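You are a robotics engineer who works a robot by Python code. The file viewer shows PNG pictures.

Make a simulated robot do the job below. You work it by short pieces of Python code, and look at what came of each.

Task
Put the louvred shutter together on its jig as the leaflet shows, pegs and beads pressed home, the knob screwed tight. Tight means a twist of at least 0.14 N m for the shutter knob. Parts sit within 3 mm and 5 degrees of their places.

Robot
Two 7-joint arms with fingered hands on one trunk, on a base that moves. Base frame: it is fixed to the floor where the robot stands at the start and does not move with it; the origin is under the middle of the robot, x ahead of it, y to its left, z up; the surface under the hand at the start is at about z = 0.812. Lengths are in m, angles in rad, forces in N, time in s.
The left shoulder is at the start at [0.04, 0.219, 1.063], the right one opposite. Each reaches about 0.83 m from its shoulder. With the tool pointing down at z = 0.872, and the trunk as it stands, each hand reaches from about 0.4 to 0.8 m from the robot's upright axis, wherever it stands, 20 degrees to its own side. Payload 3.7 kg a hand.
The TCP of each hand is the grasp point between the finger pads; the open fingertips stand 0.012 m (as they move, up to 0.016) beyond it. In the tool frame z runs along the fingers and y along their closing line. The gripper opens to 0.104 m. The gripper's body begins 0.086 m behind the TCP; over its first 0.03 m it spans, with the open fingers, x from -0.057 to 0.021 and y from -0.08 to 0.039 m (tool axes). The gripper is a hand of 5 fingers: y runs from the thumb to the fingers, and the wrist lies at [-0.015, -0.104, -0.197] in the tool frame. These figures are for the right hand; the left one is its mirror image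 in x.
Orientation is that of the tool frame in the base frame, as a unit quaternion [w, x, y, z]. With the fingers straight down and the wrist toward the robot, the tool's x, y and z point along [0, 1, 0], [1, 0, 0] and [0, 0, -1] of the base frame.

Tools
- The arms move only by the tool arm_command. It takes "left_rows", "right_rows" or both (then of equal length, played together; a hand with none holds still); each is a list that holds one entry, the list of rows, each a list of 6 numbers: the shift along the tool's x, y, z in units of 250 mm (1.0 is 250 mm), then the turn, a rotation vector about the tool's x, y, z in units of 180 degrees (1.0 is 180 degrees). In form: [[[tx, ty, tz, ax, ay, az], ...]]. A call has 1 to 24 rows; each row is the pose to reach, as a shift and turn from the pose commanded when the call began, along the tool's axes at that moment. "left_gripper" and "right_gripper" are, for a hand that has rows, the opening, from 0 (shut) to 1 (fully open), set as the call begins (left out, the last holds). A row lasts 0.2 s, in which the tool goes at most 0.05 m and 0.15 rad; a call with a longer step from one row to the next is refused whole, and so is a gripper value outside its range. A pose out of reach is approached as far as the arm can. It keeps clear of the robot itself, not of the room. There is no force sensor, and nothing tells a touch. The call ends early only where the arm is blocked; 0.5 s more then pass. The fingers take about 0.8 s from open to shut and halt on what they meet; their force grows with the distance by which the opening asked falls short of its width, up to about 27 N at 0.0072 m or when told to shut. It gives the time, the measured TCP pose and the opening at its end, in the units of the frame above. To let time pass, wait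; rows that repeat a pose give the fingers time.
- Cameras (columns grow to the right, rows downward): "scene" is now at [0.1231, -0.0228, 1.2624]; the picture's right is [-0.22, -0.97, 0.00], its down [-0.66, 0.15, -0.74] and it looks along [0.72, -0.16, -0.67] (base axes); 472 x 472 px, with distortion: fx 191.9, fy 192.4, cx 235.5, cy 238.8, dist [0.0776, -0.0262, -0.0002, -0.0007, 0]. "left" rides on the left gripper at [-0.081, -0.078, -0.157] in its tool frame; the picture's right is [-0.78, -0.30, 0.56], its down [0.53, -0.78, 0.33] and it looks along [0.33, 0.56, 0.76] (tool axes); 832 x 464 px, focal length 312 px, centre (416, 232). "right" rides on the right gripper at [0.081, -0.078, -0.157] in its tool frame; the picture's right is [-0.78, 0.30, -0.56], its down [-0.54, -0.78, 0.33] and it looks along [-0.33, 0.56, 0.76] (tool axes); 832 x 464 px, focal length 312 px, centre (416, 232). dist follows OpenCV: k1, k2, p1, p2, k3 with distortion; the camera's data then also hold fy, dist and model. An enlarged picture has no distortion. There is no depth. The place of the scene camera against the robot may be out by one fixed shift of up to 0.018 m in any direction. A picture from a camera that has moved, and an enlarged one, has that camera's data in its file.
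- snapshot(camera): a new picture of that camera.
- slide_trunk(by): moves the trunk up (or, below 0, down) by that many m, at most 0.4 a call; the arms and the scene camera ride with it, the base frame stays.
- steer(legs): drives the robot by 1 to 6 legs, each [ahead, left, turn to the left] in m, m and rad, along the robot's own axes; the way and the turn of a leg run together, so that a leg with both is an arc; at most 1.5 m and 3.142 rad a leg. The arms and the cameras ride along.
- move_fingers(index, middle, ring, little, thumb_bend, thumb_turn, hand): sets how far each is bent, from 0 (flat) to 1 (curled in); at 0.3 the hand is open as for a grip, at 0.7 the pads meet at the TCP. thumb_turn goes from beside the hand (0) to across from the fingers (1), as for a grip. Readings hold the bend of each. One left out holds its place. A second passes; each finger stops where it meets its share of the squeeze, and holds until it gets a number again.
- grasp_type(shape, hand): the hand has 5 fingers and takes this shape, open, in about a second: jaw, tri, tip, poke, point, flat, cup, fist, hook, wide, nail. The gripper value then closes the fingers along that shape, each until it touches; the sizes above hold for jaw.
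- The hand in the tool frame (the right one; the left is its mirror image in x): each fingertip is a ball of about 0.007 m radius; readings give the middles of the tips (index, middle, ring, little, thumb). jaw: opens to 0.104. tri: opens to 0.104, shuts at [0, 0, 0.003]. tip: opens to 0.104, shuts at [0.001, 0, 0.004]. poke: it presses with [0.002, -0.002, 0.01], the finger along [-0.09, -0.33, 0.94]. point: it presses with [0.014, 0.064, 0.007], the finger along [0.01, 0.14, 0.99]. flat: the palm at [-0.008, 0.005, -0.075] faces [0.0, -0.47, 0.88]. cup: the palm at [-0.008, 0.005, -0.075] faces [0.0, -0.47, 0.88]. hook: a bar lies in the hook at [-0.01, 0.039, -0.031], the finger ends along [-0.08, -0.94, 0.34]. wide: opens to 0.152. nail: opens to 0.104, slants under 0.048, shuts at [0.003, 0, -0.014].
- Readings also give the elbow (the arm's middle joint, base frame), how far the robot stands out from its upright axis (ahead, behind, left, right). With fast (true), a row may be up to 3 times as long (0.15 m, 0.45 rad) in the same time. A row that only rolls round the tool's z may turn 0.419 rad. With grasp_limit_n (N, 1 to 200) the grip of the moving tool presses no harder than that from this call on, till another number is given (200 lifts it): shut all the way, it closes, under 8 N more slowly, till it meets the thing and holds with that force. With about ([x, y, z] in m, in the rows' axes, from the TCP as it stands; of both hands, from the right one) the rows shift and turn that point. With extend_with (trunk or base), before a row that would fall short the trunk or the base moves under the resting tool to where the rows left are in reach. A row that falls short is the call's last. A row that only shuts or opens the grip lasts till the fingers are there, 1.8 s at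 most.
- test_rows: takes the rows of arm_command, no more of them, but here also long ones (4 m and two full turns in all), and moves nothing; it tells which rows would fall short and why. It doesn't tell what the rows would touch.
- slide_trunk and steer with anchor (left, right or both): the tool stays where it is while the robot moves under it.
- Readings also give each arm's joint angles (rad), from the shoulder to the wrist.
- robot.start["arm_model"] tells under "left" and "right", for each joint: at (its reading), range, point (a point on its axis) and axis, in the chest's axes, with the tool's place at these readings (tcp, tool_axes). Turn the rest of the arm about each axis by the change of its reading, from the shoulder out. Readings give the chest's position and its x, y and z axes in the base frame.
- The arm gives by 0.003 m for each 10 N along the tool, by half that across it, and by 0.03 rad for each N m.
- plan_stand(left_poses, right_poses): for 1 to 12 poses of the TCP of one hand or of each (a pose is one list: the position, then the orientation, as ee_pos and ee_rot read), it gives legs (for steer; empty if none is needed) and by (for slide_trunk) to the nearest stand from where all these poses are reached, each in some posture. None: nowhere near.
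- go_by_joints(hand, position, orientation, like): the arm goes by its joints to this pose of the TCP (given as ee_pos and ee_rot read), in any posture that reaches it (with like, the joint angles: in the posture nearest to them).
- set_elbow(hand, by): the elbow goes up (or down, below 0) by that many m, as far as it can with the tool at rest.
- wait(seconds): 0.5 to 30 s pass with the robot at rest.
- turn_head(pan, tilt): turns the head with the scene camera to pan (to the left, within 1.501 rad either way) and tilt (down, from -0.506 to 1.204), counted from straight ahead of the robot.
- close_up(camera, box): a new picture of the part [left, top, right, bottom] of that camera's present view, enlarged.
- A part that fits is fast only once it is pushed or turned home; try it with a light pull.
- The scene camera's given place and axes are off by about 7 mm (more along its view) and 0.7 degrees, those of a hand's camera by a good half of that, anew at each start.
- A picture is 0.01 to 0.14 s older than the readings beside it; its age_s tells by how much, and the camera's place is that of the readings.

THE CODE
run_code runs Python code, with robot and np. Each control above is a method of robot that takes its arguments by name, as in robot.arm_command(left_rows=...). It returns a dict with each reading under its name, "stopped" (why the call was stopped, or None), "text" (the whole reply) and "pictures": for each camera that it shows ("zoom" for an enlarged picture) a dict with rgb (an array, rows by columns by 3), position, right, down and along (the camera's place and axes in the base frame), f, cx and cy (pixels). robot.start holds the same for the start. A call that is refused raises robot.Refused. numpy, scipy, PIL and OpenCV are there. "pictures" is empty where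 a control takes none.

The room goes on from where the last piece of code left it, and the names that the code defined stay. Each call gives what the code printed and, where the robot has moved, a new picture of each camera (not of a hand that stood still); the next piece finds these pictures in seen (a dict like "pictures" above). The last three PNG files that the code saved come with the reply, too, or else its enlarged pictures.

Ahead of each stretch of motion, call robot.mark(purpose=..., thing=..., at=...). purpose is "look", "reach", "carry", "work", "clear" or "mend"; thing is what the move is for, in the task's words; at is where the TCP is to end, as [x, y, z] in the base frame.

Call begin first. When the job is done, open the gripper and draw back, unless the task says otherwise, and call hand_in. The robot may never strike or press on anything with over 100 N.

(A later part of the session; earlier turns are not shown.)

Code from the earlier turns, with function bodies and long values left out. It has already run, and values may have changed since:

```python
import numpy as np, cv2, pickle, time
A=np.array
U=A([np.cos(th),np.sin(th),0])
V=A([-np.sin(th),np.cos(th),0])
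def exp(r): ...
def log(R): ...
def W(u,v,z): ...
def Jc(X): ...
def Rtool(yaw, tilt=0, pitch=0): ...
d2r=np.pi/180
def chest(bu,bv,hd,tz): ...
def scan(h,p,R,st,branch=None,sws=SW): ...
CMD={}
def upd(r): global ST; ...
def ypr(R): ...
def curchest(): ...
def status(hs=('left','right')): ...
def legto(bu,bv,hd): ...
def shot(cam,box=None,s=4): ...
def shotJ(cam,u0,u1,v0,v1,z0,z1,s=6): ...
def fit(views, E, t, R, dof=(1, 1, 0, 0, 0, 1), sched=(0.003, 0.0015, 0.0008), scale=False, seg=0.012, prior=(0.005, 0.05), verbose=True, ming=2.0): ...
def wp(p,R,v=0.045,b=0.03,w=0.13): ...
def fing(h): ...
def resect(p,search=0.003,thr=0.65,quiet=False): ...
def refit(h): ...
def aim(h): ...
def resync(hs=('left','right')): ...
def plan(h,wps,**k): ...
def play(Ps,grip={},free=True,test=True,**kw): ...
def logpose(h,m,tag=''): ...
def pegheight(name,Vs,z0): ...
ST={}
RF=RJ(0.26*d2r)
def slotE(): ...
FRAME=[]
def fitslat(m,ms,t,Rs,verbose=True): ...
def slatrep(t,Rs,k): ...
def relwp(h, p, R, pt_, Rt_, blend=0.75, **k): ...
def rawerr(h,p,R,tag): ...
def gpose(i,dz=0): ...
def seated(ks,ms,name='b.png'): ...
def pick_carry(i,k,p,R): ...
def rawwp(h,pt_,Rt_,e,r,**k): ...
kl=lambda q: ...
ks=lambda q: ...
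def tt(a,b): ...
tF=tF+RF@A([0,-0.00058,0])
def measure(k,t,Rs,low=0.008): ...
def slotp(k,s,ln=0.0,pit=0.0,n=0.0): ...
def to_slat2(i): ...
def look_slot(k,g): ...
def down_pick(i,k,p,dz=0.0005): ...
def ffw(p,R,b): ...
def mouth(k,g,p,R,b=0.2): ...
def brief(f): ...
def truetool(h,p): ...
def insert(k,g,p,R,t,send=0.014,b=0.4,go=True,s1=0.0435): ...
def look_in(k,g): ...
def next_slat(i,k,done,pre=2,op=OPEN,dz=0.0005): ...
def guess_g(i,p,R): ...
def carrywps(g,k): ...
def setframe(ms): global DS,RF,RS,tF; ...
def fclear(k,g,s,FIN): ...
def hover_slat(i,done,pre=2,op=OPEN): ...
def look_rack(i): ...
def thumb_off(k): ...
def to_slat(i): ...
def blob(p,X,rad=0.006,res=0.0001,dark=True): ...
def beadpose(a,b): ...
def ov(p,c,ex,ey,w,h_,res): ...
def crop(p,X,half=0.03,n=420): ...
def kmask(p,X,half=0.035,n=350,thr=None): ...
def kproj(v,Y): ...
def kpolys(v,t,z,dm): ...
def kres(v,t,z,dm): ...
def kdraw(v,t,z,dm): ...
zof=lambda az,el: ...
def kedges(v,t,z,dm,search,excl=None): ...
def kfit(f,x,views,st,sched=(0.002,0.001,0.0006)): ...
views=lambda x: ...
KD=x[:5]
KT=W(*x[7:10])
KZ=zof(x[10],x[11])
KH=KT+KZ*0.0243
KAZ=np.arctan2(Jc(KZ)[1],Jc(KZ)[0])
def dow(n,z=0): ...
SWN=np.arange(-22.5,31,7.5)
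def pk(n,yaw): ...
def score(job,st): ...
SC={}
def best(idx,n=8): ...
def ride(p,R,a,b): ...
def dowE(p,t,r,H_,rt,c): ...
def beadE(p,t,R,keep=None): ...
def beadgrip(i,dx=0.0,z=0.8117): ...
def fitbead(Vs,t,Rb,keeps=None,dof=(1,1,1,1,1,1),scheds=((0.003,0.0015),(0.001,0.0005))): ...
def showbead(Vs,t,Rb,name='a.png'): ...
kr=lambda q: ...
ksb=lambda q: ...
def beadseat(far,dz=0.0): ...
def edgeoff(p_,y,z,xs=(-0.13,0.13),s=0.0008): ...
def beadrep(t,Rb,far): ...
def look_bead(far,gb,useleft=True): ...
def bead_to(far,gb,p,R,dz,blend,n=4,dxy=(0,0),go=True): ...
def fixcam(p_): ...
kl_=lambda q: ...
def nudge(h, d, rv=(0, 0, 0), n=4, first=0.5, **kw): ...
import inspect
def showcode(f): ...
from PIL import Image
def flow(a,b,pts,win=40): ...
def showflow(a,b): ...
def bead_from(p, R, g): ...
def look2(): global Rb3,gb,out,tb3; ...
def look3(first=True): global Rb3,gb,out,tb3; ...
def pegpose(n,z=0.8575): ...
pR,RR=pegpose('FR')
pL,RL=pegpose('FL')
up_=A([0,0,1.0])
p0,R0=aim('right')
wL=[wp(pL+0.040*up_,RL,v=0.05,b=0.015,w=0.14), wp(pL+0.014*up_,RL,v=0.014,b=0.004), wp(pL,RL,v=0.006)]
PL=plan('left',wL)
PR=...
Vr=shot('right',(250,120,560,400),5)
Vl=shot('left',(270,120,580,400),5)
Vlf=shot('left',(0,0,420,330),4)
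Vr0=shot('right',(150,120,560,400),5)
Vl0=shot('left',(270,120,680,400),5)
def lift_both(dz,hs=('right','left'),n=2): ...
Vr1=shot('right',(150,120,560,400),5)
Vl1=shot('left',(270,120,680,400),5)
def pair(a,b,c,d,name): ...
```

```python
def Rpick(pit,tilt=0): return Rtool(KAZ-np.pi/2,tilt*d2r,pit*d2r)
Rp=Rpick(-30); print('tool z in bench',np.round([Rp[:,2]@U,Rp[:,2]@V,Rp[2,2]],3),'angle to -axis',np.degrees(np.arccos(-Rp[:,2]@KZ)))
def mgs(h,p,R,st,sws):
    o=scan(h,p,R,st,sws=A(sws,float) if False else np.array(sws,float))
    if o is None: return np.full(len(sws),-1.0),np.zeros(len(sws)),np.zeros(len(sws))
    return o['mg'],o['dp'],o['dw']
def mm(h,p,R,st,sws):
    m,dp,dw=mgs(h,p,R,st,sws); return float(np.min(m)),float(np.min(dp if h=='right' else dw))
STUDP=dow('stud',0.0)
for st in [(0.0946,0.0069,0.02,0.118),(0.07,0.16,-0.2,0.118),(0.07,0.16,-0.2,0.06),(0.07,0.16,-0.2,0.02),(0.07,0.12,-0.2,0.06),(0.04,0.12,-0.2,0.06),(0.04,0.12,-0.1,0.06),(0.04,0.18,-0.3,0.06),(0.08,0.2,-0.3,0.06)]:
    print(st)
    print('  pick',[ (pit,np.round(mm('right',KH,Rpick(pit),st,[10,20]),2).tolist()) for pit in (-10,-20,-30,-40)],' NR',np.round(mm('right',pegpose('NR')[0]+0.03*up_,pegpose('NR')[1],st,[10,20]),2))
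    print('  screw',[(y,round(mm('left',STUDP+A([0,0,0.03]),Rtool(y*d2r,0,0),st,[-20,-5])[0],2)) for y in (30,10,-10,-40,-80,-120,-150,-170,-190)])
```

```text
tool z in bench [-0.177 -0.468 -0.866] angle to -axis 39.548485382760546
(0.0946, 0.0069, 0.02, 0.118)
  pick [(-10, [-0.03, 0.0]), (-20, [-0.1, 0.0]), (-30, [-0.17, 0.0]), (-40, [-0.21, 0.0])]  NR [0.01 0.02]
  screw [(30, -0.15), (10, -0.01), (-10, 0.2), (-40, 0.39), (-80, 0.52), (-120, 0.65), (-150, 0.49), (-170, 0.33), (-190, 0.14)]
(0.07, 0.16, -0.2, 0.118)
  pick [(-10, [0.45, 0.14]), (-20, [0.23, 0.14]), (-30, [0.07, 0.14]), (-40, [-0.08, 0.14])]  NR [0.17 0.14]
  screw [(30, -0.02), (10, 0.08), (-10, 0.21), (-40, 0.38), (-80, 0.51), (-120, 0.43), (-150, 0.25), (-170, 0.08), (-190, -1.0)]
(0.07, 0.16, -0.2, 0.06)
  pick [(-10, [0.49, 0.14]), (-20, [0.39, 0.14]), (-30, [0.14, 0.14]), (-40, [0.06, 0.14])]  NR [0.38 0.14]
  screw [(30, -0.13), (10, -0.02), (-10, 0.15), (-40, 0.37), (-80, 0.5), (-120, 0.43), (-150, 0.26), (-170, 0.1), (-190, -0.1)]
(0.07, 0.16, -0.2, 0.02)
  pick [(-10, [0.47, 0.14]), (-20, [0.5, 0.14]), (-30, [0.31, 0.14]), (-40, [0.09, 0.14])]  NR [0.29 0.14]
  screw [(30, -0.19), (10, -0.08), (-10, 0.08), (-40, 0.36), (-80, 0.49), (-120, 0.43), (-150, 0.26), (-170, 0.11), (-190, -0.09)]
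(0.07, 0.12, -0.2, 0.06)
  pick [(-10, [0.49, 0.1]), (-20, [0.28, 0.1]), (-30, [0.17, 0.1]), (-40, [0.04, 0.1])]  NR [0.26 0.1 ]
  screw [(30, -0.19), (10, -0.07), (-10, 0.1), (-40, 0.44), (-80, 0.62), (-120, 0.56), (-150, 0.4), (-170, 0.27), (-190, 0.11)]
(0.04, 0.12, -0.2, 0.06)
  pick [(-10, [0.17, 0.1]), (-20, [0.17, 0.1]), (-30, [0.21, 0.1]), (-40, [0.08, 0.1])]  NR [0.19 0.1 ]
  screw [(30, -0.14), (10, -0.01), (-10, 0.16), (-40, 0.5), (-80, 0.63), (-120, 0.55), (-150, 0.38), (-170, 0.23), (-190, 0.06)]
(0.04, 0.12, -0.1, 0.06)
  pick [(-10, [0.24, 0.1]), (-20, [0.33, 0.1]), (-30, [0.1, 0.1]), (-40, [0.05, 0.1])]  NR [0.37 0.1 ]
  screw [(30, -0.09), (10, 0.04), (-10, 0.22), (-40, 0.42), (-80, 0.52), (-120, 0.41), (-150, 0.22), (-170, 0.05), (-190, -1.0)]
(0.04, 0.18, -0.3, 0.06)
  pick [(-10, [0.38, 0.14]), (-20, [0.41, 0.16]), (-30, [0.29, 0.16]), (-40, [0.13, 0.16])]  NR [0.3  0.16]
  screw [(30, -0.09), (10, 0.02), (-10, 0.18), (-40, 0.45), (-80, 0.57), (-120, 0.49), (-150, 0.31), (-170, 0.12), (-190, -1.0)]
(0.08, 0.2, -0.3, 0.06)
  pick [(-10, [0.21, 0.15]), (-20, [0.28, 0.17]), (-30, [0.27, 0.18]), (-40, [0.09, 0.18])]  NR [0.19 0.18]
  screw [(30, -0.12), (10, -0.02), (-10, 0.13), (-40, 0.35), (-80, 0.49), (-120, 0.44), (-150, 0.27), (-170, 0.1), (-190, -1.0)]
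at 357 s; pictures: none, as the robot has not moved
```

```python
for st in [(0.07,0.16,-0.2,0.06),(0.05,0.16,-0.2,0.06),(0.04,0.16,-0.25,0.06),(0.04,0.17,-0.3,0.06),(0.03,0.15,-0.25,0.06),(0.04,0.15,-0.25,0.08)]:
    print(st)
    print('  pick',[ (pit,np.round(mm('right',KH,Rpick(pit),st,[10,20]),2).tolist()) for pit in (-20,-30,-35)],'hover',np.round(mm('right',KH+0.04*up_,Rpick(-28),st,[10,20]),2),' NR',np.round(mm('right',pegpose('NR')[0]+0.03*up_,pegpose('NR')[1],st,[10,20]),2))
    print('  NL',[(y,np.round(mm('left',pegpose('NL')[0]+0.03*up_,Rtool(y*d2r,0,0),st,[-20,-5]),2).tolist()) for y in (0,-10,-20)])
    print('  screw',[(y,round(mm('left',STUDP+A([0,0,0.03]),Rtool(y*d2r,0,0),st,[-20,-5])[0],2)) for y in (10,-10,-150,-170,-190)])
    for (us,vs) in ((0.365,-0.12),(0.365,-0.2),(0.375,-0.32)):
        X=W(us,vs,0.836)
        print('   set',us,vs,[(y,round(mm('right',X,Rtool(y*d2r,0,41*d2r),st,[10,20])[0],2)) for y in (-20,0,20)],'left',[(y,round(mm('left',X,Rtool(y*d2r,0,0),st,[-20,-5])[0],2)) for y in (-10,-40,-70)])
```

```text
(0.07, 0.16, -0.2, 0.06)
  pick [(-20, [0.39, 0.14]), (-30, [0.14, 0.14]), (-35, [0.13, 0.14])] hover [0.35 0.14]  NR [0.38 0.14]
  NL [(0, [-0.04, 0.29]), (-10, [0.07, 0.27]), (-20, [0.19, 0.25])]
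  screw [(10, -0.02), (-10, 0.15), (-150, 0.26), (-170, 0.1), (-190, -0.1)]
   set 0.365 -0.12 [(-20, -0.14), (0, 0.06), (20, 0.17)] left [(-10, 0.01), (-40, 0.18), (-70, 0.31)]
   set 0.365 -0.2 [(-20, 0.05), (0, 0.06), (20, 0.4)] left [(-10, -0.25), (-40, -0.06), (-70, 0.06)]
   set 0.375 -0.32 [(-20, 0.01), (0, 0.4), (20, 0.65)] left [(-10, -1.0), (-40, -1.0), (-70, -1.0)]
(0.05, 0.16, -0.2, 0.06)
  pick [(-20, [0.07, 0.14]), (-30, [0.23, 0.14]), (-35, [0.15, 0.14])] hover [0.29 0.14]  NR [0.25 0.14]
  NL [(0, [0.0, 0.28]), (-10, [0.12, 0.26]), (-20, [0.24, 0.24])]
  screw [(10, 0.02), (-10, 0.19), (-150, 0.24), (-170, 0.06), (-190, -1.0)]
   set 0.365 -0.12 [(-20, -0.14), (0, 0.07), (20, 0.18)] left [(-10, 0.04), (-40, 0.21), (-70, 0.33)]
   set 0.365 -0.2 [(-20, 0.22), (0, 0.04), (20, 0.4)] left [(-10, -0.24), (-40, -0.04), (-70, 0.08)]
   set 0.375 -0.32 [(-20, -0.01), (0, 0.39), (20, 0.65)] left [(-10, -1.0), (-40, -1.0), (-70, -1.0)]
(0.04, 0.16, -0.25, 0.06)
  pick [(-20, [0.31, 0.14]), (-30, [0.25, 0.14]), (-35, [0.18, 0.14])] hover [0.18 0.14]  NR [0.23 0.14]
  NL [(0, [0.0, 0.28]), (-10, [0.12, 0.26]), (-20, [0.24, 0.24])]
  screw [(10, 0.01), (-10, 0.18), (-150, 0.31), (-170, 0.13), (-190, -1.0)]
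   set 0.365 -0.12 [(-20, -0.11), (0, 0.06), (20, 0.18)] left [(-10, 0.1), (-40, 0.27), (-70, 0.39)]
   set 0.365 -0.2 [(-20, 0.09), (0, 0.03), (20, 0.4)] left [(-10, -0.17), (-40, 0.02), (-70, 0.14)]
   set 0.375 -0.32 [(-20, -0.03), (0, 0.39), (20, 0.65)] left [(-10, -1.0), (-40, -1.0), (-70, -1.0)]
(0.04, 0.17, -0.3, 0.06)
  pick [(-20, [0.4, 0.15]), (-30, [0.28, 0.15]), (-35, [0.2, 0.15])] hover [0.29 0.15]  NR [0.3  0.15]
  NL [(0, [-0.02, 0.28]), (-10, [0.09, 0.26]), (-20, [0.22, 0.24])]
  screw [(10, 0.0), (-10, 0.17), (-150, 0.35), (-170, 0.18), (-190, -0.12)]
   set 0.365 -0.12 [(-20, -0.04), (0, -0.09), (20, 0.22)] left [(-10, 0.12), (-40, 0.29), (-70, 0.42)]
   set 0.365 -0.2 [(-20, 0.32), (0, 0.07), (20, 0.43)] left [(-10, -0.15), (-40, 0.04), (-70, 0.16)]
   set 0.375 -0.32 [(-20, 0.0), (0, 0.41), (20, 0.68)] left [(-10, -1.0), (-40, -1.0), (-70, -1.0)]
(0.03, 0.15, -0.25, 0.06)
  pick [(-20, [0.34, 0.13]), (-30, [0.26, 0.13]), (-35, [0.18, 0.13])] hover [0.23 0.13]  NR [0.28 0.13]
  NL [(0, [0.03, 0.28]), (-10, [0.14, 0.26]), (-20, [0.27, 0.24])]
  screw [(10, 0.02), (-10, 0.19), (-150, 0.33), (-170, 0.16), (-190, -1.0)]
   set 0.365 -0.12 [(-20, -0.15), (0, 0.2), (20, 0.16)] left [(-10, 0.14), (-40, 0.31), (-70, 0.43)]
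   set 0.365 -0.2 [(-20, 0.25), (0, -0.02), (20, 0.38)] left [(-10, -0.12), (-40, 0.06), (-70, 0.18)]
   set 0.375 -0.32 [(-20, -0.09), (0, 0.36), (20, 0.63)] left [(-10, -1.0), (-40, -1.0), (-70, -1.0)]
(0.04, 0.15, -0.25, 0.08)
  pick [(-20, [0.36, 0.13]), (-30, [0.2, 0.13]), (-35, [0.13, 0.13])] hover [0.28 0.13]  NR [0.28 0.13]
  NL [(0, [0.04, 0.28]), (-10, [0.16, 0.26]), (-20, [0.28, 0.24])]
  screw [(10, 0.03), (-10, 0.2), (-150, 0.34), (-170, 0.18), (-190, -0.05)]
   set 0.365 -0.12 [(-20, -0.26), (0, 0.17), (20, 0.19)] left [(-10, 0.12), (-40, 0.3), (-70, 0.42)]
   set 0.365 -0.2 [(-20, 0.43), (0, 0.03), (20, 0.42)] left [(-10, -0.14), (-40, 0.05), (-70, 0.17)]
   set 0.375 -0.32 [(-20, -0.03), (0, 0.41), (20, 0.66)] left [(-10, -1.0), (-40, -1.0), (-70, -1.0)]
at 357 s; pictures: none, as the robot has not moved
```

```python
am=robot.start['arm_model']['right']
print([np.round(j['range'],2).tolist() for j in (am['joints'] if 'joints' in am else am.values()) if isinstance(j,dict) and 'range' in j])
def slerpP(a,b,n):
    return [(a[0]+(b[0]-a[0])*f, exp(log(b[1]@a[1].T)*f)@a[1]) for f in np.linspace(0,1,n)]
def trace(h,poses,st,sws=(0,15,30)):
    for p,R in poses:
        o=scan(h,p,R,st,sws=np.array(sws,float))
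        if o is None: print('far'); continue
        print(np.round(Jc(p),3),np.round(ypr(R)),' | '.join(' '.join('%.2f'%x for x in o['Q'][i][3:])+' m%.2f'%o['mg'][i] for i in range(len(sws))))
st=(0.04,0.16,-0.25,0.06)
a=(pegpose('NR')[0]+0.03*up_,pegpose('NR')[1]); b=(KH+0.04*up_,Rpick(-30)); c=(KH,Rpick(-30)); d=(W(0.365,-0.12,0.87),Rtool(20*d2r,0,40*d2r)); e=(W(0.365,-0.12,0.836),Rtool(20*d2r,0,40*d2r))
trace('right',slerpP(a,b,5)+[c]+slerpP(b,d,8)+[e],st)
```

```text
[]
[ 0.447 -0.243  0.888] [ 0. -1.  0.] 1.95 -2.01 0.94 -2.55 m0.45 | 1.95 -1.96 0.73 -2.43 m0.40 | 1.95 -1.94 0.53 -2.28 m0.27
[ 0.43  -0.291  0.88 ] [-5.  0. -7.] 1.96 -2.14 1.03 -2.52 m0.48 | 1.96 -2.10 0.84 -2.38 m0.36 | 1.96 -2.08 0.64 -2.21 m0.31
[ 0.412 -0.339  0.872] [-10.   1. -15.] 1.95 -2.28 1.11 -2.51 m0.50 | 1.95 -2.23 0.93 -2.34 m0.35 | 1.95 -2.21 0.76 -2.16 m0.31
[ 0.395 -0.387  0.864] [-15.   1. -22.] 1.92 -2.42 1.18 -2.50 m0.45 | 1.92 -2.36 1.02 -2.32 m0.37 | 1.92 -2.33 0.86 -2.13 m0.29
[ 0.378 -0.435  0.856] [-21.   0. -30.] 1.86 -2.56 1.23 -2.50 m0.30 | 1.86 -2.49 1.10 -2.30 m0.37 | 1.86 -2.45 0.97 -2.10 m0.21
[ 0.378 -0.435  0.816] [-21.   0. -30.] 1.82 -2.65 1.18 -2.46 m0.21 | 1.82 -2.59 1.07 -2.25 m0.27 | 1.82 -2.55 0.96 -2.04 m0.02
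[ 0.378 -0.435  0.856] [-21.   0. -30.] 1.86 -2.56 1.23 -2.50 m0.30 | 1.86 -2.49 1.10 -2.30 m0.37 | 1.86 -2.45 0.97 -2.10 m0.21
[ 0.376 -0.39   0.858] [-15.   3. -20.] 1.93 -2.35 1.16 -2.55 m0.45 | 1.93 -2.29 0.99 -2.38 m0.29 | 1.93 -2.26 0.82 -2.20 m0.37
[ 0.374 -0.345  0.86 ] [-10.   5. -10.] 1.96 -2.13 1.08 -2.62 m0.38 | 1.96 -2.07 0.89 -2.48 m0.17 | 1.96 -2.04 0.69 -2.34 m0.47
[ 0.372 -0.3    0.862] [-3.  6. -0.] 1.98 -1.91 1.00 -2.71 m0.29 | 1.98 -1.84 0.79 -2.62 m0.19 | 1.98 -1.77 0.57 -2.54 m0.46
[ 0.371 -0.255  0.864] [ 3.  6. 10.] 1.98 -1.70 0.94 -2.82 m0.18 | 1.98 -1.58 0.71 -2.80 m0.15 | 1.98 -1.42 0.48 -2.83 m0.17
[ 0.369 -0.21   0.866] [ 9.  5. 20.] 1.97 -1.48 0.88 -2.95 m0.05 | 1.97 -1.31 0.66 -3.01 m-0.00 | 1.97 -1.03 0.45 3.11 m-0.11
[ 0.367 -0.165  0.868] [15.  3. 30.] 1.94 -1.27 0.83 -3.09 m-0.09 | 1.94 -1.03 0.63 3.05 m-0.05 | 1.94 -0.64 0.46 2.76 m0.24
[ 0.365 -0.12   0.87 ] [20.  0. 40.] 1.91 -1.05 0.80 3.03 m-0.02 | 1.91 -0.74 0.62 2.81 m0.19 | 1.91 -0.30 0.51 2.46 m0.06
[ 0.365 -0.12   0.836] [20.  0. 40.] 1.87 -1.07 0.77 2.96 m0.04 | 1.87 -0.76 0.60 2.75 m0.25 | 1.87 -0.30 0.49 2.39 m0.10
at 357 s; pictures: none, as the robot has not moved
```

```python
print(robot.start['arm_model']['right'].keys())
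am=robot.start['arm_model']['right']
for k,v in am.items():
    if isinstance(v,list) and isinstance(v[0],dict): print([np.round(j['range'],2).tolist() for j in v])
def rm(p,R,st,sws=(5,12,20)):
    o=scan('right',p,R,st,sws=np.array(sws,float))
    if o is None: return -1
    Q=o['Q']; m=np.array(o['mg'],float).copy()
    m[(Q[:,6]>0)]=-0.5
    return m.min()
st=(0.04,0.16,-0.25,0.06)
for st in [(0.04,0.16,-0.25,0.06),(0.05,0.14,-0.4,0.06),(0.05,0.14,-0.4,0.118)]:
  print(st,'pick',[round(rm(KH,Rpick(pp),st),2) for pp in (-20,-30,-40)])
  for vs in (-0.10,-0.16,-0.22,-0.28):
    X=W(0.365,vs,0.836)
    print('  ',vs,' '.join('%d:%.2f'%(y,rm(X,Rtool(y*d2r,0,40*d2r),st)) for y in (-60,-45,-30,-15,0,15,30,45,60)),' L',[round(mm('left',X,Rtool(y*d2r,0,0),st,[-20,-5])[0],2) for y in (-20,-50,-80)])
```

```text
dict_keys(['at', 'range', 'point', 'axis', 'slides', 'tcp', 'tool_axes'])
(0.04, 0.16, -0.25, 0.06) pick [np.float64(0.31), np.float64(0.23), np.float64(0.08)]
   -0.1 -60:-0.27 -45:-0.26 -30:-0.25 -15:-0.04 0:0.35 15:-0.50 30:-0.50 45:-0.50 60:-0.50  L [0.21, 0.38, 0.47]
   -0.16 -60:-0.27 -45:-0.24 -30:-0.16 -15:0.24 0:-0.50 15:-0.50 30:-0.50 45:-0.50 60:-0.50  L [0.04, 0.2, 0.29]
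   -0.22 -60:-0.28 -45:-0.21 -30:0.20 -15:0.03 0:-0.50 15:-0.50 30:-0.50 45:-0.50 60:-0.50  L [-0.18, 0.0, 0.08]
   -0.28 -60:-0.20 -45:-0.01 -30:0.31 -15:-0.50 0:-0.50 15:-0.50 30:-0.50 45:-0.50 60:-0.50  L [-1.0, -0.26, -0.19]
(0.05, 0.14, -0.4, 0.06) pick [np.float64(0.4), np.float64(0.24), np.float64(0.1)]
   -0.1 -60:-0.22 -45:-0.27 -30:-0.28 -15:-0.08 0:0.40 15:-0.50 30:-0.50 45:-0.50 60:-0.50  L [0.15, 0.49, 0.6]
   -0.16 -60:-0.24 -45:-0.28 -30:-0.18 -15:0.37 0:-0.50 15:-0.50 30:-0.50 45:-0.50 60:-0.50  L [0.23, 0.4, 0.51]
   -0.22 -60:-0.24 -45:-0.21 -30:0.08 -15:0.29 0:-0.50 15:-0.50 30:-0.50 45:-0.50 60:-0.50  L [0.06, 0.23, 0.33]
   -0.28 -60:-0.18 -45:-0.06 -30:0.38 -15:-0.50 0:-0.50 15:-0.50 30:-0.50 45:-0.50 60:-0.50  L [-0.17, 0.03, 0.12]
(0.05, 0.14, -0.4, 0.118) pick [np.float64(0.28), np.float64(0.12), np.float64(-0.02)]
   -0.1 -60:-0.25 -45:-0.12 -30:-0.25 -15:-0.21 0:0.49 15:-0.50 30:-0.50 45:-0.50 60:-0.50  L [0.26, 0.56, 0.68]
   -0.16 -60:-0.16 -45:-0.20 -30:-0.24 -15:0.05 0:-0.50 15:-0.50 30:-0.50 45:-0.50 60:-0.50  L [0.22, 0.39, 0.5]
   -0.22 -60:-0.20 -45:-0.25 -30:-0.23 -15:0.07 0:-0.50 15:-0.50 30:-0.50 45:-0.50 60:-0.50  L [0.04, 0.21, 0.31]
   -0.28 -60:-0.25 -45:-0.25 -30:0.53 -15:-0.50 0:-0.50 15:-0.50 30:-0.50 45:-0.50 60:-0.50  L [-0.21, 0.0, 0.1]
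at 357 s; pictures: none, as the robot has not moved
```

```python
print(np.round(am['range'],2).tolist())
def trace(h,poses,st,sws=(0,12,24)):
    for p,R in poses:
        o=scan(h,p,R,st,sws=np.array(sws,float))
        if o is None: print('far'); continue
        print(np.round(Jc(p),3),np.round(ypr(R)),' | '.join(' '.join('%.2f'%x for x in o['Q'][i][4:])+' m%.2f'%o['mg'][i] for i in range(len(sws))),'q4 %.2f'%o['Q'][0][3],'dp %.2f'%np.min(o['dp']) if h=='right' else 'dw %.2f'%np.min(o['dw']))
st=(0.05,0.15,-0.38,0.05)
a=(pegpose('NR')[0]+0.03*up_,pegpose('NR')[1]); b=(KH+0.04*up_,Rpick(-35)); c=(KH,Rpick(-35)); d=(W(0.365,-0.18,0.87),Rtool(-20*d2r,0,35*d2r)); e=(W(0.365,-0.18,0.836),Rtool(-20*d2r,0,35*d2r))
trace('right',slerpP(a,b,3)+[c]+slerpP(b,d,6)+[e],st)
trace('left',[(pegpose('NL')[0],Rtool(y*d2r,0,0)) for y in (0,-15)]+[(e[0],Rtool(y*d2r,0,0)) for y in (-20,-50,-80)]+[(STUDP+0.027*up_,Rtool(y*d2r,0,0)) for y in (0,-15,-30,-60,-90,-120,-150,-170,-185)],st,sws=(-30,-15,0))
```

```text
[[-1.15, 2.97], [-0.4, 2.57], [-2.57, 2.57], [0.03, 2.51], [-2.86, 2.86], [-2.01, 2.01], [-3.0, 3.0]]
[ 0.447 -0.243  0.888] [ 0. -1.  0.] -1.99 0.95 -2.54 m0.46 | -1.93 0.79 -2.45 m0.55 | -1.89 0.63 -2.36 m0.28 q4 1.90 dp 0.14
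[ 0.412 -0.339  0.872] [-10.   1. -17.] -2.29 1.17 -2.49 m0.51 | -2.24 1.03 -2.36 m0.60 | -2.20 0.89 -2.23 m0.24 q4 1.92 dp 0.13
[ 0.378 -0.435  0.856] [-21.   0. -35.] -2.62 1.32 -2.49 m0.25 | -2.54 1.23 -2.33 m0.32 | -2.48 1.13 -2.18 m0.27 q4 1.84 dp 0.13
[ 0.378 -0.435  0.816] [-21.   0. -35.] -2.70 1.27 -2.45 m0.16 | -2.63 1.19 -2.29 m0.23 | -2.58 1.11 -2.13 m0.29 q4 1.79 dp 0.13
[ 0.378 -0.435  0.856] [-21.   0. -35.] -2.62 1.32 -2.49 m0.25 | -2.54 1.23 -2.33 m0.32 | -2.48 1.13 -2.18 m0.27 q4 1.84 dp 0.13
[ 0.375 -0.384  0.859] [-21.   0. -21.] -2.42 1.25 -2.38 m0.44 | -2.37 1.12 -2.24 m0.49 | -2.33 1.00 -2.09 m0.18 q4 1.94 dp 0.13
[ 0.373 -0.333  0.861] [-20.   0.  -7.] -2.27 1.13 -2.28 m0.48 | -2.23 0.99 -2.15 m0.48 | -2.22 0.84 -2.01 m0.16 q4 2.03 dp 0.13
[ 0.37  -0.282  0.864] [-20.   0.   7.] -2.15 0.98 -2.18 m0.41 | -2.13 0.83 -2.06 m0.41 | -2.15 0.67 -1.91 m0.23 q4 2.10 dp 0.13
[ 0.368 -0.231  0.867] [-20.   0.  21.] -2.08 0.81 -2.09 m0.35 | -2.10 0.65 -1.95 m0.35 | -2.17 0.48 -1.76 m0.24 q4 2.17 dp 0.13
[ 0.365 -0.18   0.87 ] [-20.   0.  35.] -2.07 0.62 -1.99 m0.29 | -2.15 0.45 -1.80 m0.29 | -2.39 0.30 -1.46 m0.16 q4 2.22 dp 0.13
[ 0.365 -0.18   0.836] [-20.   0.  35.] -2.16 0.57 -1.99 m0.34 | -2.29 0.42 -1.75 m0.34 | -2.60 0.29 -1.33 m0.10 q4 2.18 dp 0.13
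[0.445 0.097 0.858] [0. 0. 0.] 0.46 -2.14 1.65 m-0.13 | 0.67 -2.00 1.89 m0.00 | 0.83 -1.84 2.08 m0.17 q4 2.28 dw 0.29
[0.445 0.097 0.858] [-15.   0.   0.] 0.47 -1.96 1.40 m0.05 | 0.63 -1.82 1.62 m0.18 | 0.75 -1.67 1.82 m0.18 q4 2.33 dw 0.26
[ 0.365 -0.18   0.836] [-20.   0.   0.] 0.40 -1.78 1.50 m0.12 | 0.62 -1.70 1.65 m0.13 | 0.83 -1.58 1.79 m0.12 q4 1.42 dw 0.53
[ 0.365 -0.18   0.836] [-50.   0.   0.] 0.51 -1.49 1.04 m0.28 | 0.67 -1.39 1.20 m0.30 | 0.81 -1.26 1.35 m0.29 q4 1.57 dw 0.49
[ 0.365 -0.18   0.836] [-80.   0.   0.] 0.80 -1.22 0.45 m0.37 | 0.93 -1.08 0.58 m0.40 | 1.04 -0.92 0.71 m0.40 q4 1.55 dw 0.46
[ 0.421 -0.074  0.873] [0. 0. 0.] 0.47 -2.10 1.72 m-0.09 | 0.72 -1.98 1.91 m0.02 | 0.93 -1.83 2.06 m0.17 q4 1.72 dw 0.46
[ 0.421 -0.074  0.873] [-15.   0.   0.] 0.47 -1.96 1.50 m0.05 | 0.68 -1.85 1.69 m0.16 | 0.87 -1.70 1.84 m0.31 q4 1.82 dw 0.44
[ 0.421 -0.074  0.873] [-30.   0.   0.] 0.51 -1.80 1.27 m0.20 | 0.68 -1.68 1.46 m0.33 | 0.83 -1.53 1.62 m0.48 q4 1.89 dw 0.41
[ 0.421 -0.074  0.873] [-60.   0.   0.] 0.72 -1.48 0.76 m0.53 | 0.83 -1.32 0.92 m0.60 | 0.92 -1.15 1.07 m0.60 q4 1.91 dw 0.37
[ 0.421 -0.074  0.873] [-90.   0.   0.] 1.08 -1.28 0.12 m0.70 | 1.20 -1.09 0.21 m0.72 | 1.31 -0.89 0.29 m0.72 q4 1.79 dw 0.35
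[ 0.421 -0.074  0.873] [-120.    0.    0.] 1.47 -1.33 -0.56 m0.65 | 1.65 -1.13 -0.56 m0.71 | 1.85 -0.95 -0.60 m0.72 q4 1.56 dw 0.37
[ 0.421 -0.074  0.873] [-150.    0.    0.] 1.69 -1.56 -1.15 m0.44 | 1.91 -1.41 -1.19 m0.56 | 2.13 -1.27 -1.26 m0.57 q4 1.26 dw 0.41
[ 0.421 -0.074  0.873] [-170.    0.    0.] 1.73 -1.77 -1.51 m0.24 | 1.95 -1.64 -1.55 m0.37 | 2.17 -1.52 -1.61 m0.44 q4 1.05 dw 0.45
[ 0.421 -0.074  0.873] [175.   0.   0.] 1.70 -1.92 -1.78 m0.09 | 1.93 -1.80 -1.80 m0.21 | 2.15 -1.70 -1.86 m0.31 q4 0.90 dw 0.48
at 357 s; pictures: none, as the robot has not moved
```

```python
stA=(0.0946,0.0069,0.02,0.118); stB=(0.05,0.15,-0.38,0.05)
pNR,RNR=pegpose('NR'); pNL,_=pegpose('NL'); RNL=Rtool(-14*d2r,-1*d2r,0)
hR=ride(pNR+0.04*up_,RNR,stB,stA); hL=ride(pNL+0.04*up_,RNL,stB,stA)
print(Jc(hR[0]),ypr(hR[1]),Jc(hL[0]),ypr(hL[1]))
print({k:v for k,v in ST.items() if 'stand' in k or 'out' in k})
print(legto(*stB[:3]))
```

```text
[ 0.6132 -0.2005  0.8975] [23.2183 -1.      0.    ] [0.4795 0.112  0.8975] [ 8.9183 -1.      0.    ]
{"left joints allow a turn about the tool's z of": [2.618, -2.443], "right joints allow a turn about the tool's z of": [5.585, -0.524], 'stands out': [0.583, 0.333, 0.426, 0.545]}
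[-0.0700935536161768, 0.13362276958204178, -0.3999999999999999]
at 357 s; pictures: none, as the robot has not moved
```

```python
robot.mark(purpose="clear", thing="far pegs", at=[round(float(x),4) for x in hR[0]+0.068*up_])
r=play({h:[(CMD[h][0]+A([0,0,-0.003*f]),CMD[h][1]) for f in (0.7,1)] for h in ('right','left')},grip={'right':0.032/0.104,'left':0.030/0.104},free=False)
p0,R0=aim('right'); l0,RL0=aim('left')
PL=plan('left',[wp(l0+0.035*up_,RL0,v=0.02,b=0.02),wp(hL[0]+0.068*up_,hL[1],v=0.04)])
for v_ in (0.04,0.03,0.025,0.02,0.016,0.013):
    PR=plan('right',[wp(p0+0.035*up_,R0,v=0.02,b=0.02),wp(hR[0]+0.068*up_,hR[1],v=v_)])
    if len(PR)>=len(PL): break
print(len(PR),len(PL))
r=play({'right':PR,'left':PL})
status()
Vs=shotJ('scene',0.33,0.75,-0.4,0.2,0.8,0.88,6) 
resect(Vs)
print([pegheight(n,[Vs],(0.0,)) for n in ('FL','FR')])
Image.fromarray(Vs['rgb'].astype(np.uint8)).save('a.png')
```

```text
right rows 2 read-aim mm [ 0.7 -2.1 -0.5] mrad [1.  3.2 2.8]
left rows 2 read-aim mm [ 0.2 -0.3  0. ] mrad [ 0.6 -3.5  2.6]
7 7
right rows 7 read-aim mm [ 1.1  0.3 -2.1] mrad [-3.7  0.7 -0.5]
left rows 7 read-aim mm [ 0.1 -0.4 -1. ] mrad [-1.  -1.1  3.9]
t 360.9 base [0.0946 0.0069] 0.02 chest z 1.1763
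left [0.4796 0.1116 0.9645] [ 9.14 -1.05 -0.07] w 0.0296 q [ 1.225  0.6   -1.29   2.388  0.738 -1.955  1.639] sw -16 elb [0.388 0.392 1.09 ] clr [0.646 0.273 0.26 ]
right [ 0.6143 -0.2002  0.9634] [23.19 -0.88 -0.18] w 0.0315 q [ 1.894  1.    -2.03   1.937 -1.908  0.787 -2.417] sw 14 elb [ 0.327 -0.468  1.227] clr [0.131 0.879 0.332]
scene resect n 152 corr [ 0.5  -0.85  0.02] [ 0.1 -0.1  0.1] med 0.18
FL head above seat mm -0.34
FR head above seat mm 0.40
[array([ 0.6354, -0.0201,  0.8586]), array([ 0.5743, -0.3545,  0.8594])]
at 361 s; pictures: scene, right, left, a.png
```

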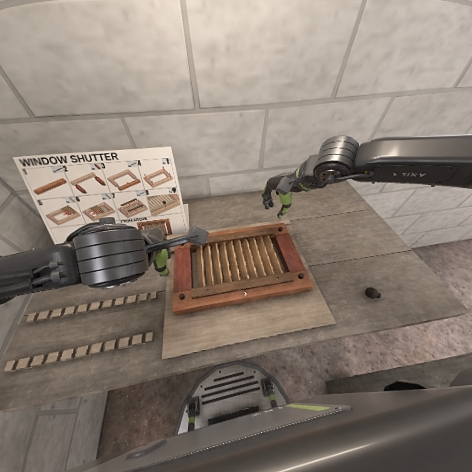

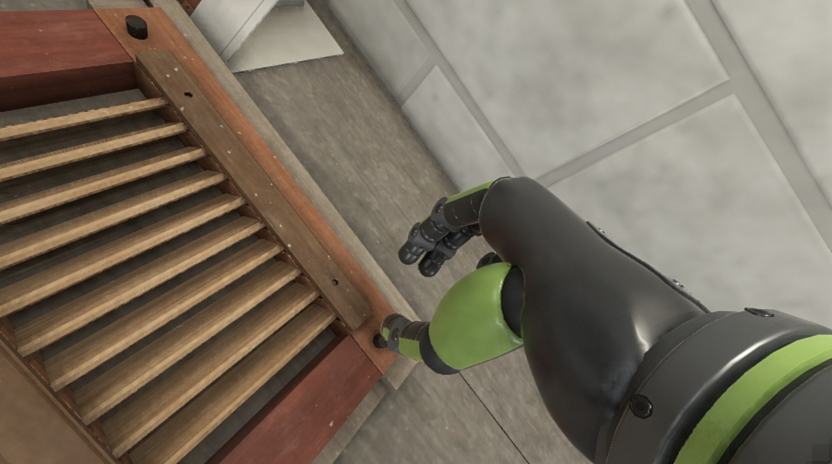

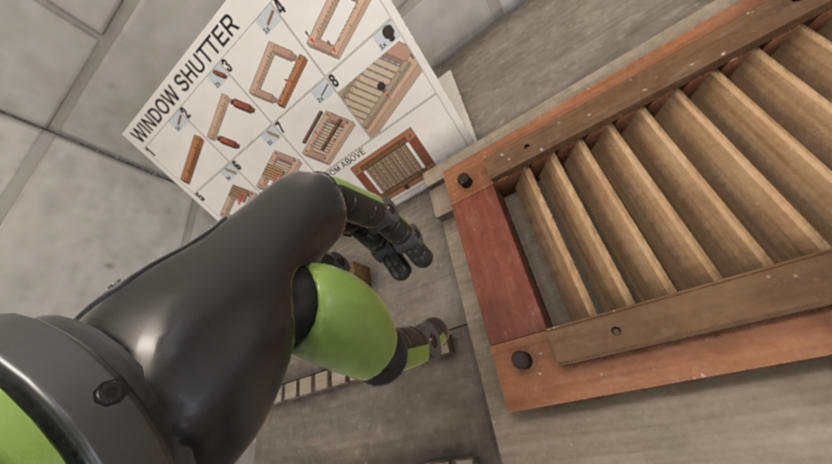

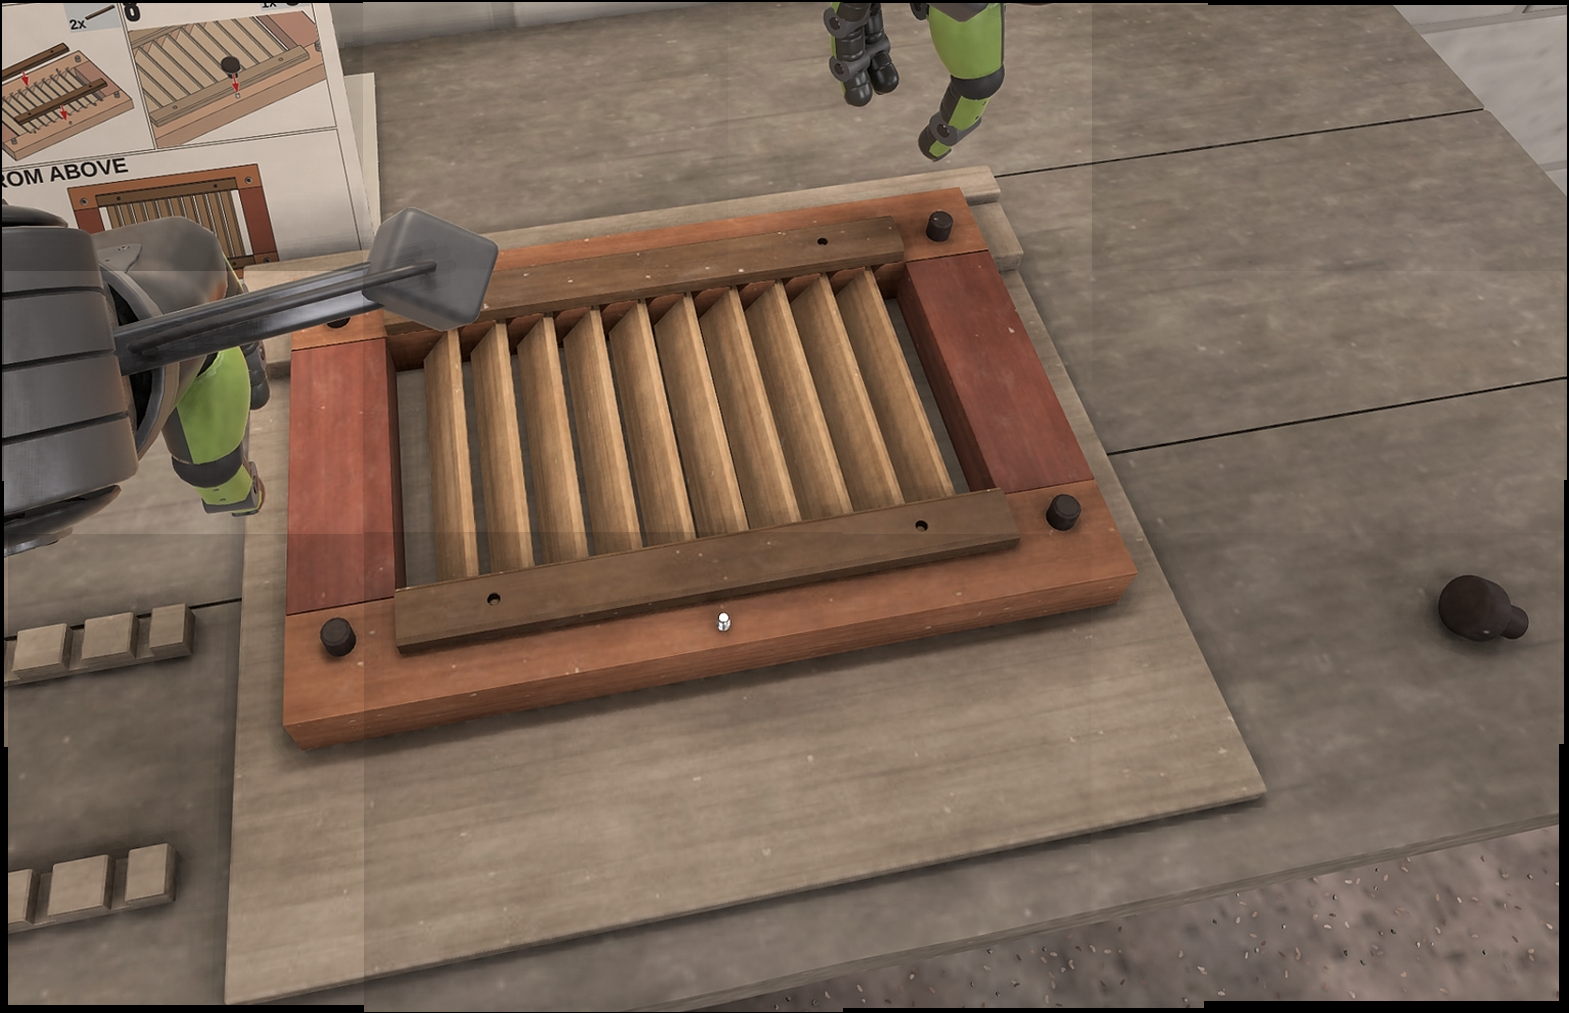

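```python
def R2(a): return np.array([[np.cos(a),-np.sin(a)],[np.sin(a),np.cos(a)]])
def legbetween(a,b):
    d=R2(-a[2])@(np.array(b[:2])-np.array(a[:2])); t=b[2]-a[2]
    if abs(t)>1e-6: d=R2(-t/2)@d*(t/2)/np.sin(t/2)
    return [float(d[0]),float(d[1]),float(t)]
print(legbetween(stA,stB), legto(*stB[:3]))
def simlegs(a,legs,pts):
    x=np.array(a[:2],float); h=a[2]; rel=[R2(-h)@(np.array(p)-x) for p in pts]; best=9
    for L in legs:
        for i in range(50):
            x=x+R2(h+L[2]/100)@np.array(L[:2])/50; h+=L[2]/50
            for r_ in rel:
                e=x+R2(h)@r_
                best=min(best,np.hypot(max(e[0]-0.2,0.02-e[0],0),max(e[1]+0.515,0)))
    return best,x,h
el=[(0.327,-0.468),(0.25,-0.37),(0.40,-0.41)]
print(simlegs(stA,[legbetween(stA,stB)],el))
for mid in [(0.085,0.10,-0.08),(0.08,0.13,-0.12),(0.075,0.15,-0.15)]:
    print(mid,simlegs(stA,[legbetween(stA,mid),legbetween(mid,stB)],el))
```

```text
[-0.06996405572763258, 0.13369281804264255, -0.4] [-0.06999951557241571, 0.13365870359289775, -0.3999999999999999]
(np.float64(0.07487994400306827), array([0.05, 0.15]), -0.3800000000000003)
(0.085, 0.1, -0.08) (np.float64(0.11898439557374045), array([0.05, 0.15]), -0.3800000000000003)
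(0.08, 0.13, -0.12) (np.float64(0.12450098917131881), array([0.05, 0.15]), -0.3799999999999997)
(0.075, 0.15, -0.15) (np.float64(0.12195540210802046), array([0.05, 0.15]), -0.37999999999999956)
at 361 s; pictures: none, as the robot has not moved
```

```python
mid=(0.08,0.13,-0.12)
robot.mark(purpose="reach", thing="near pegs and shutter knob", at=[round(float(x),4) for x in pNR+0.04*up_])
r=upd(robot.steer(legs=[legbetween(stA,mid),legbetween(mid,stB)]))
print(r['stopped'] if isinstance(r,dict) else r)
resync()
status()
r=upd(robot.slide_trunk(by=-0.068))
resync()
status()
```

```text
None
t 363.5 base [0.0521 0.1515] -0.376 chest z 1.1754
left [0.4453 0.1018 0.9663] [-13.64  -1.14   0.08] w 0.0296 q [ 1.225  0.6   -1.29   2.389  0.738 -1.957  1.639] sw -16 elb [0.469 0.396 1.089] clr [0.672 0.269 0.259]
right [ 0.4476 -0.2376  0.9653] [ 0.3  -0.98 -0.07] w 0.0309 q [ 1.894  1.002 -2.03   1.937 -1.908  0.787 -2.419] sw 14 elb [ 0.078 -0.373  1.226] clr [0.142 0.732 0.331]
t 364.9 base [0.052  0.1515] -0.376 chest z 1.1064
left [0.4456 0.1014 0.8979] [-13.64  -0.98   0.05] w 0.0296 q [ 1.229  0.602 -1.29   2.388  0.742 -1.955  1.639] sw -16 elb [0.47  0.396 1.021] clr [0.672 0.269 0.191]
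right [ 0.4481 -0.2381  0.8959] [ 0.3  -0.98 -0.07] w 0.0309 q [ 1.894  1.    -2.026  1.936 -1.904  0.789 -2.423] sw 14 elb [ 0.079 -0.374  1.158] clr [0.141 0.733 0.264]
at 365 s; pictures: scene, right, left
```

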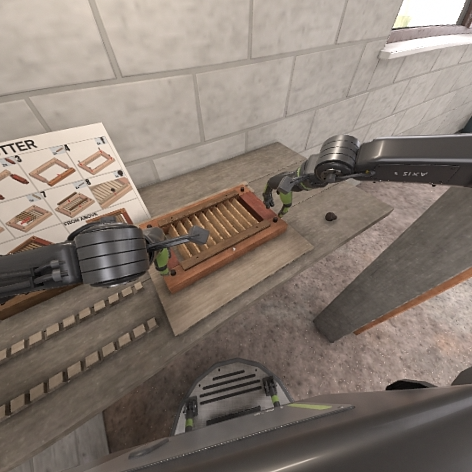

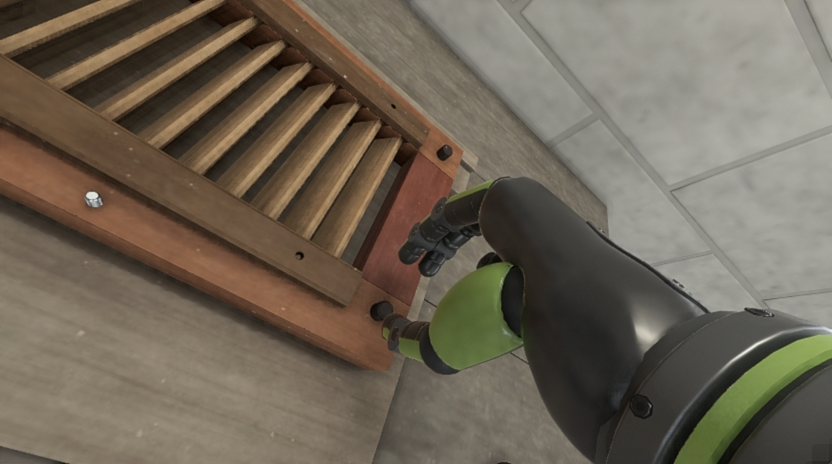

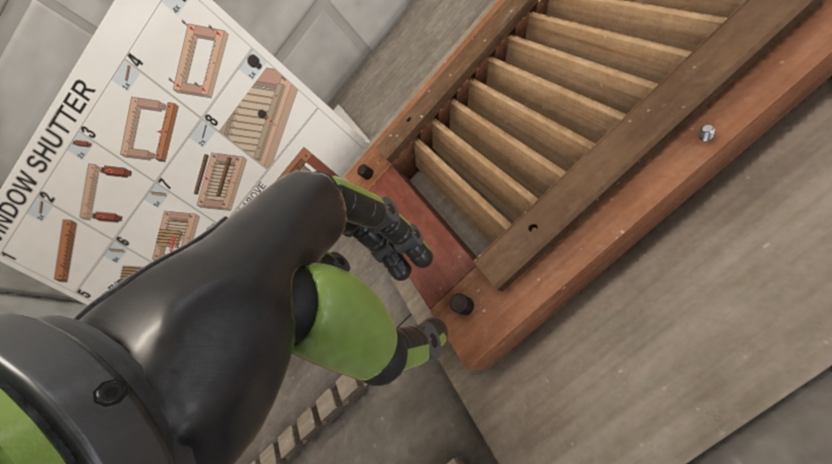

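```python
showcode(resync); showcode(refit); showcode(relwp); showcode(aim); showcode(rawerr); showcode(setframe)
Vr=shot('right',(0,0,640,464),3); resect(Vr); logpose('right',Vr,'nr')
Vl=shot('left',(200,0,832,464),3); resect(Vl); logpose('left',Vl,'nl')
Vs=shotJ('scene',0.30,0.72,-0.5,0.14,0.8,0.88,6); resect(Vs)
for v_ in (Vr,Vl,Vs):
    t_,R_=fit([v_],FRAME,tF,RF,dof=(1,1,0,0,0,1),sched=(0.002,0.001,0.0005),verbose=False)[:2]
    print('frame',np.round(RF.T@(t_-tF)*1000,2),np.round(log(R_@RF.T)*1000,1))
for h in ('right','left'): print(h,Jc(aim(h)[0]),ypr(aim(h)[1]))
```

```text
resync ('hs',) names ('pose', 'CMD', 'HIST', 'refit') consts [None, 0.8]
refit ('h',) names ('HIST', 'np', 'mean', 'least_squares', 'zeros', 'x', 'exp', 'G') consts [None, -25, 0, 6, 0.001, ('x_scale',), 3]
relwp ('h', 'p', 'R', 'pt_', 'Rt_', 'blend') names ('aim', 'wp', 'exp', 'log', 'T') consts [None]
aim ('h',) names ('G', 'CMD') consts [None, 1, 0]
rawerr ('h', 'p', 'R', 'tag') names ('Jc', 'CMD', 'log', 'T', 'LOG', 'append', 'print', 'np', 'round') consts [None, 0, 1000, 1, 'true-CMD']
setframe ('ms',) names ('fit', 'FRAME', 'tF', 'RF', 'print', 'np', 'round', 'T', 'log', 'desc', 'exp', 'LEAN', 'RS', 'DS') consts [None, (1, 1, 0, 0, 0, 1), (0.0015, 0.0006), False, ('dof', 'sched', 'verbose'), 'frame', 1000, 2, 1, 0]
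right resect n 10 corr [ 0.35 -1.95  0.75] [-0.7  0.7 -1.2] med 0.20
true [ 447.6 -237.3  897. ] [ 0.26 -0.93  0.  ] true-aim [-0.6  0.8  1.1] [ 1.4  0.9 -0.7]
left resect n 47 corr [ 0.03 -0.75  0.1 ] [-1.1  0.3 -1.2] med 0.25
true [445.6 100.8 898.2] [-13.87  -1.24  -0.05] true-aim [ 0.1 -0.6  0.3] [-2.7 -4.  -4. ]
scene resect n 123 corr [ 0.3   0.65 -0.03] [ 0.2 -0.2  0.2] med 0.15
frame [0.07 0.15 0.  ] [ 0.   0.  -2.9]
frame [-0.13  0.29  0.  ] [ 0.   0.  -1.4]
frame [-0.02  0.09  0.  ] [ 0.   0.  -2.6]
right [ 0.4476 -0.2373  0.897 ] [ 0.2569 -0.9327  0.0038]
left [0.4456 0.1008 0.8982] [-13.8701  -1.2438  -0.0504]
at 365 s; pictures: 3025_zoom.png, 3026_zoom.png, 3027_zoom.png
```

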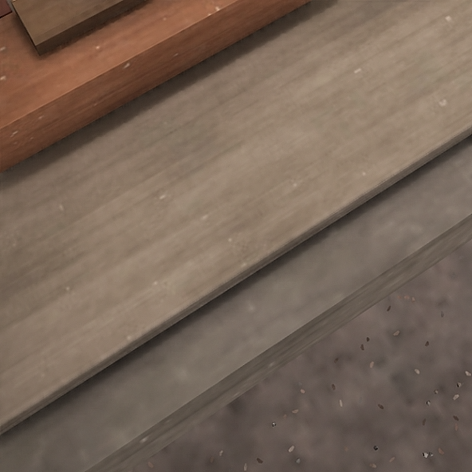

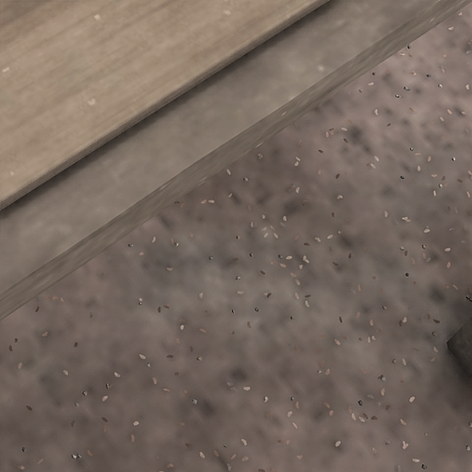

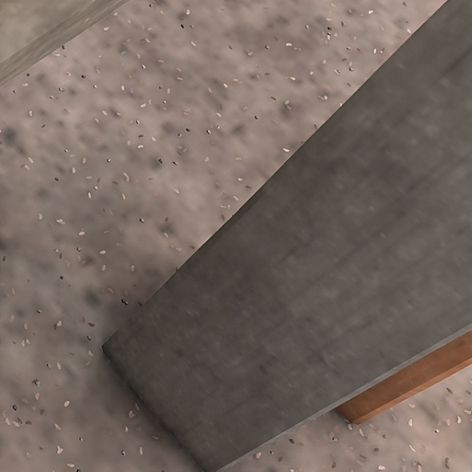

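```python
pNR2=pNR+0.001*U; pNL2=pNL+0.001*U
PR=plan('right',[wp(pNR2+0.016*up_,RNR,v=0.012,b=0.005),wp(pNR2,RNR,v=0.007)])
PL=plan('left',[wp(pNL2+0.016*up_,RNL,v=0.012,b=0.005),wp(pNL2,RNL,v=0.007)])
r=play({'right':PR,'left':PL})
status()
Vr=shot('right',(250,120,560,400),5); Vl=shot('left',(270,120,580,400),5)
Image.fromarray(np.hstack([Vl['rgb'],Vr['rgb']]).astype(np.uint8)).resize((1550,700)).save('a.png')
```

```text
right rows 5 read-aim mm [ 1.  -0.6  1.6] mrad [ 1.5  0.6 -0. ]
left rows 5 read-aim mm [-0.1  0.8  1.1] mrad [-2.   0.2  6.3]
t 366.4 base [0.052  0.1515] -0.376 chest z 1.1058
left [0.4463 0.0978 0.8586] [-13.64  -1.02  -0.11] w 0.0299 q [ 1.21   0.62  -1.429  2.354  0.641 -1.85   1.682] sw -13 elb [0.467 0.403 1.015] clr [0.67  0.262 0.185]
right [ 0.4489 -0.2436  0.8591] [ 0.3  -0.97  0.09] w 0.0312 q [ 1.806  0.99  -2.047  1.899 -1.995  0.717 -2.388] sw 16 elb [ 0.085 -0.373  1.141] clr [0.142 0.732 0.225]
at 366 s; pictures: scene, right, left, a.png
```

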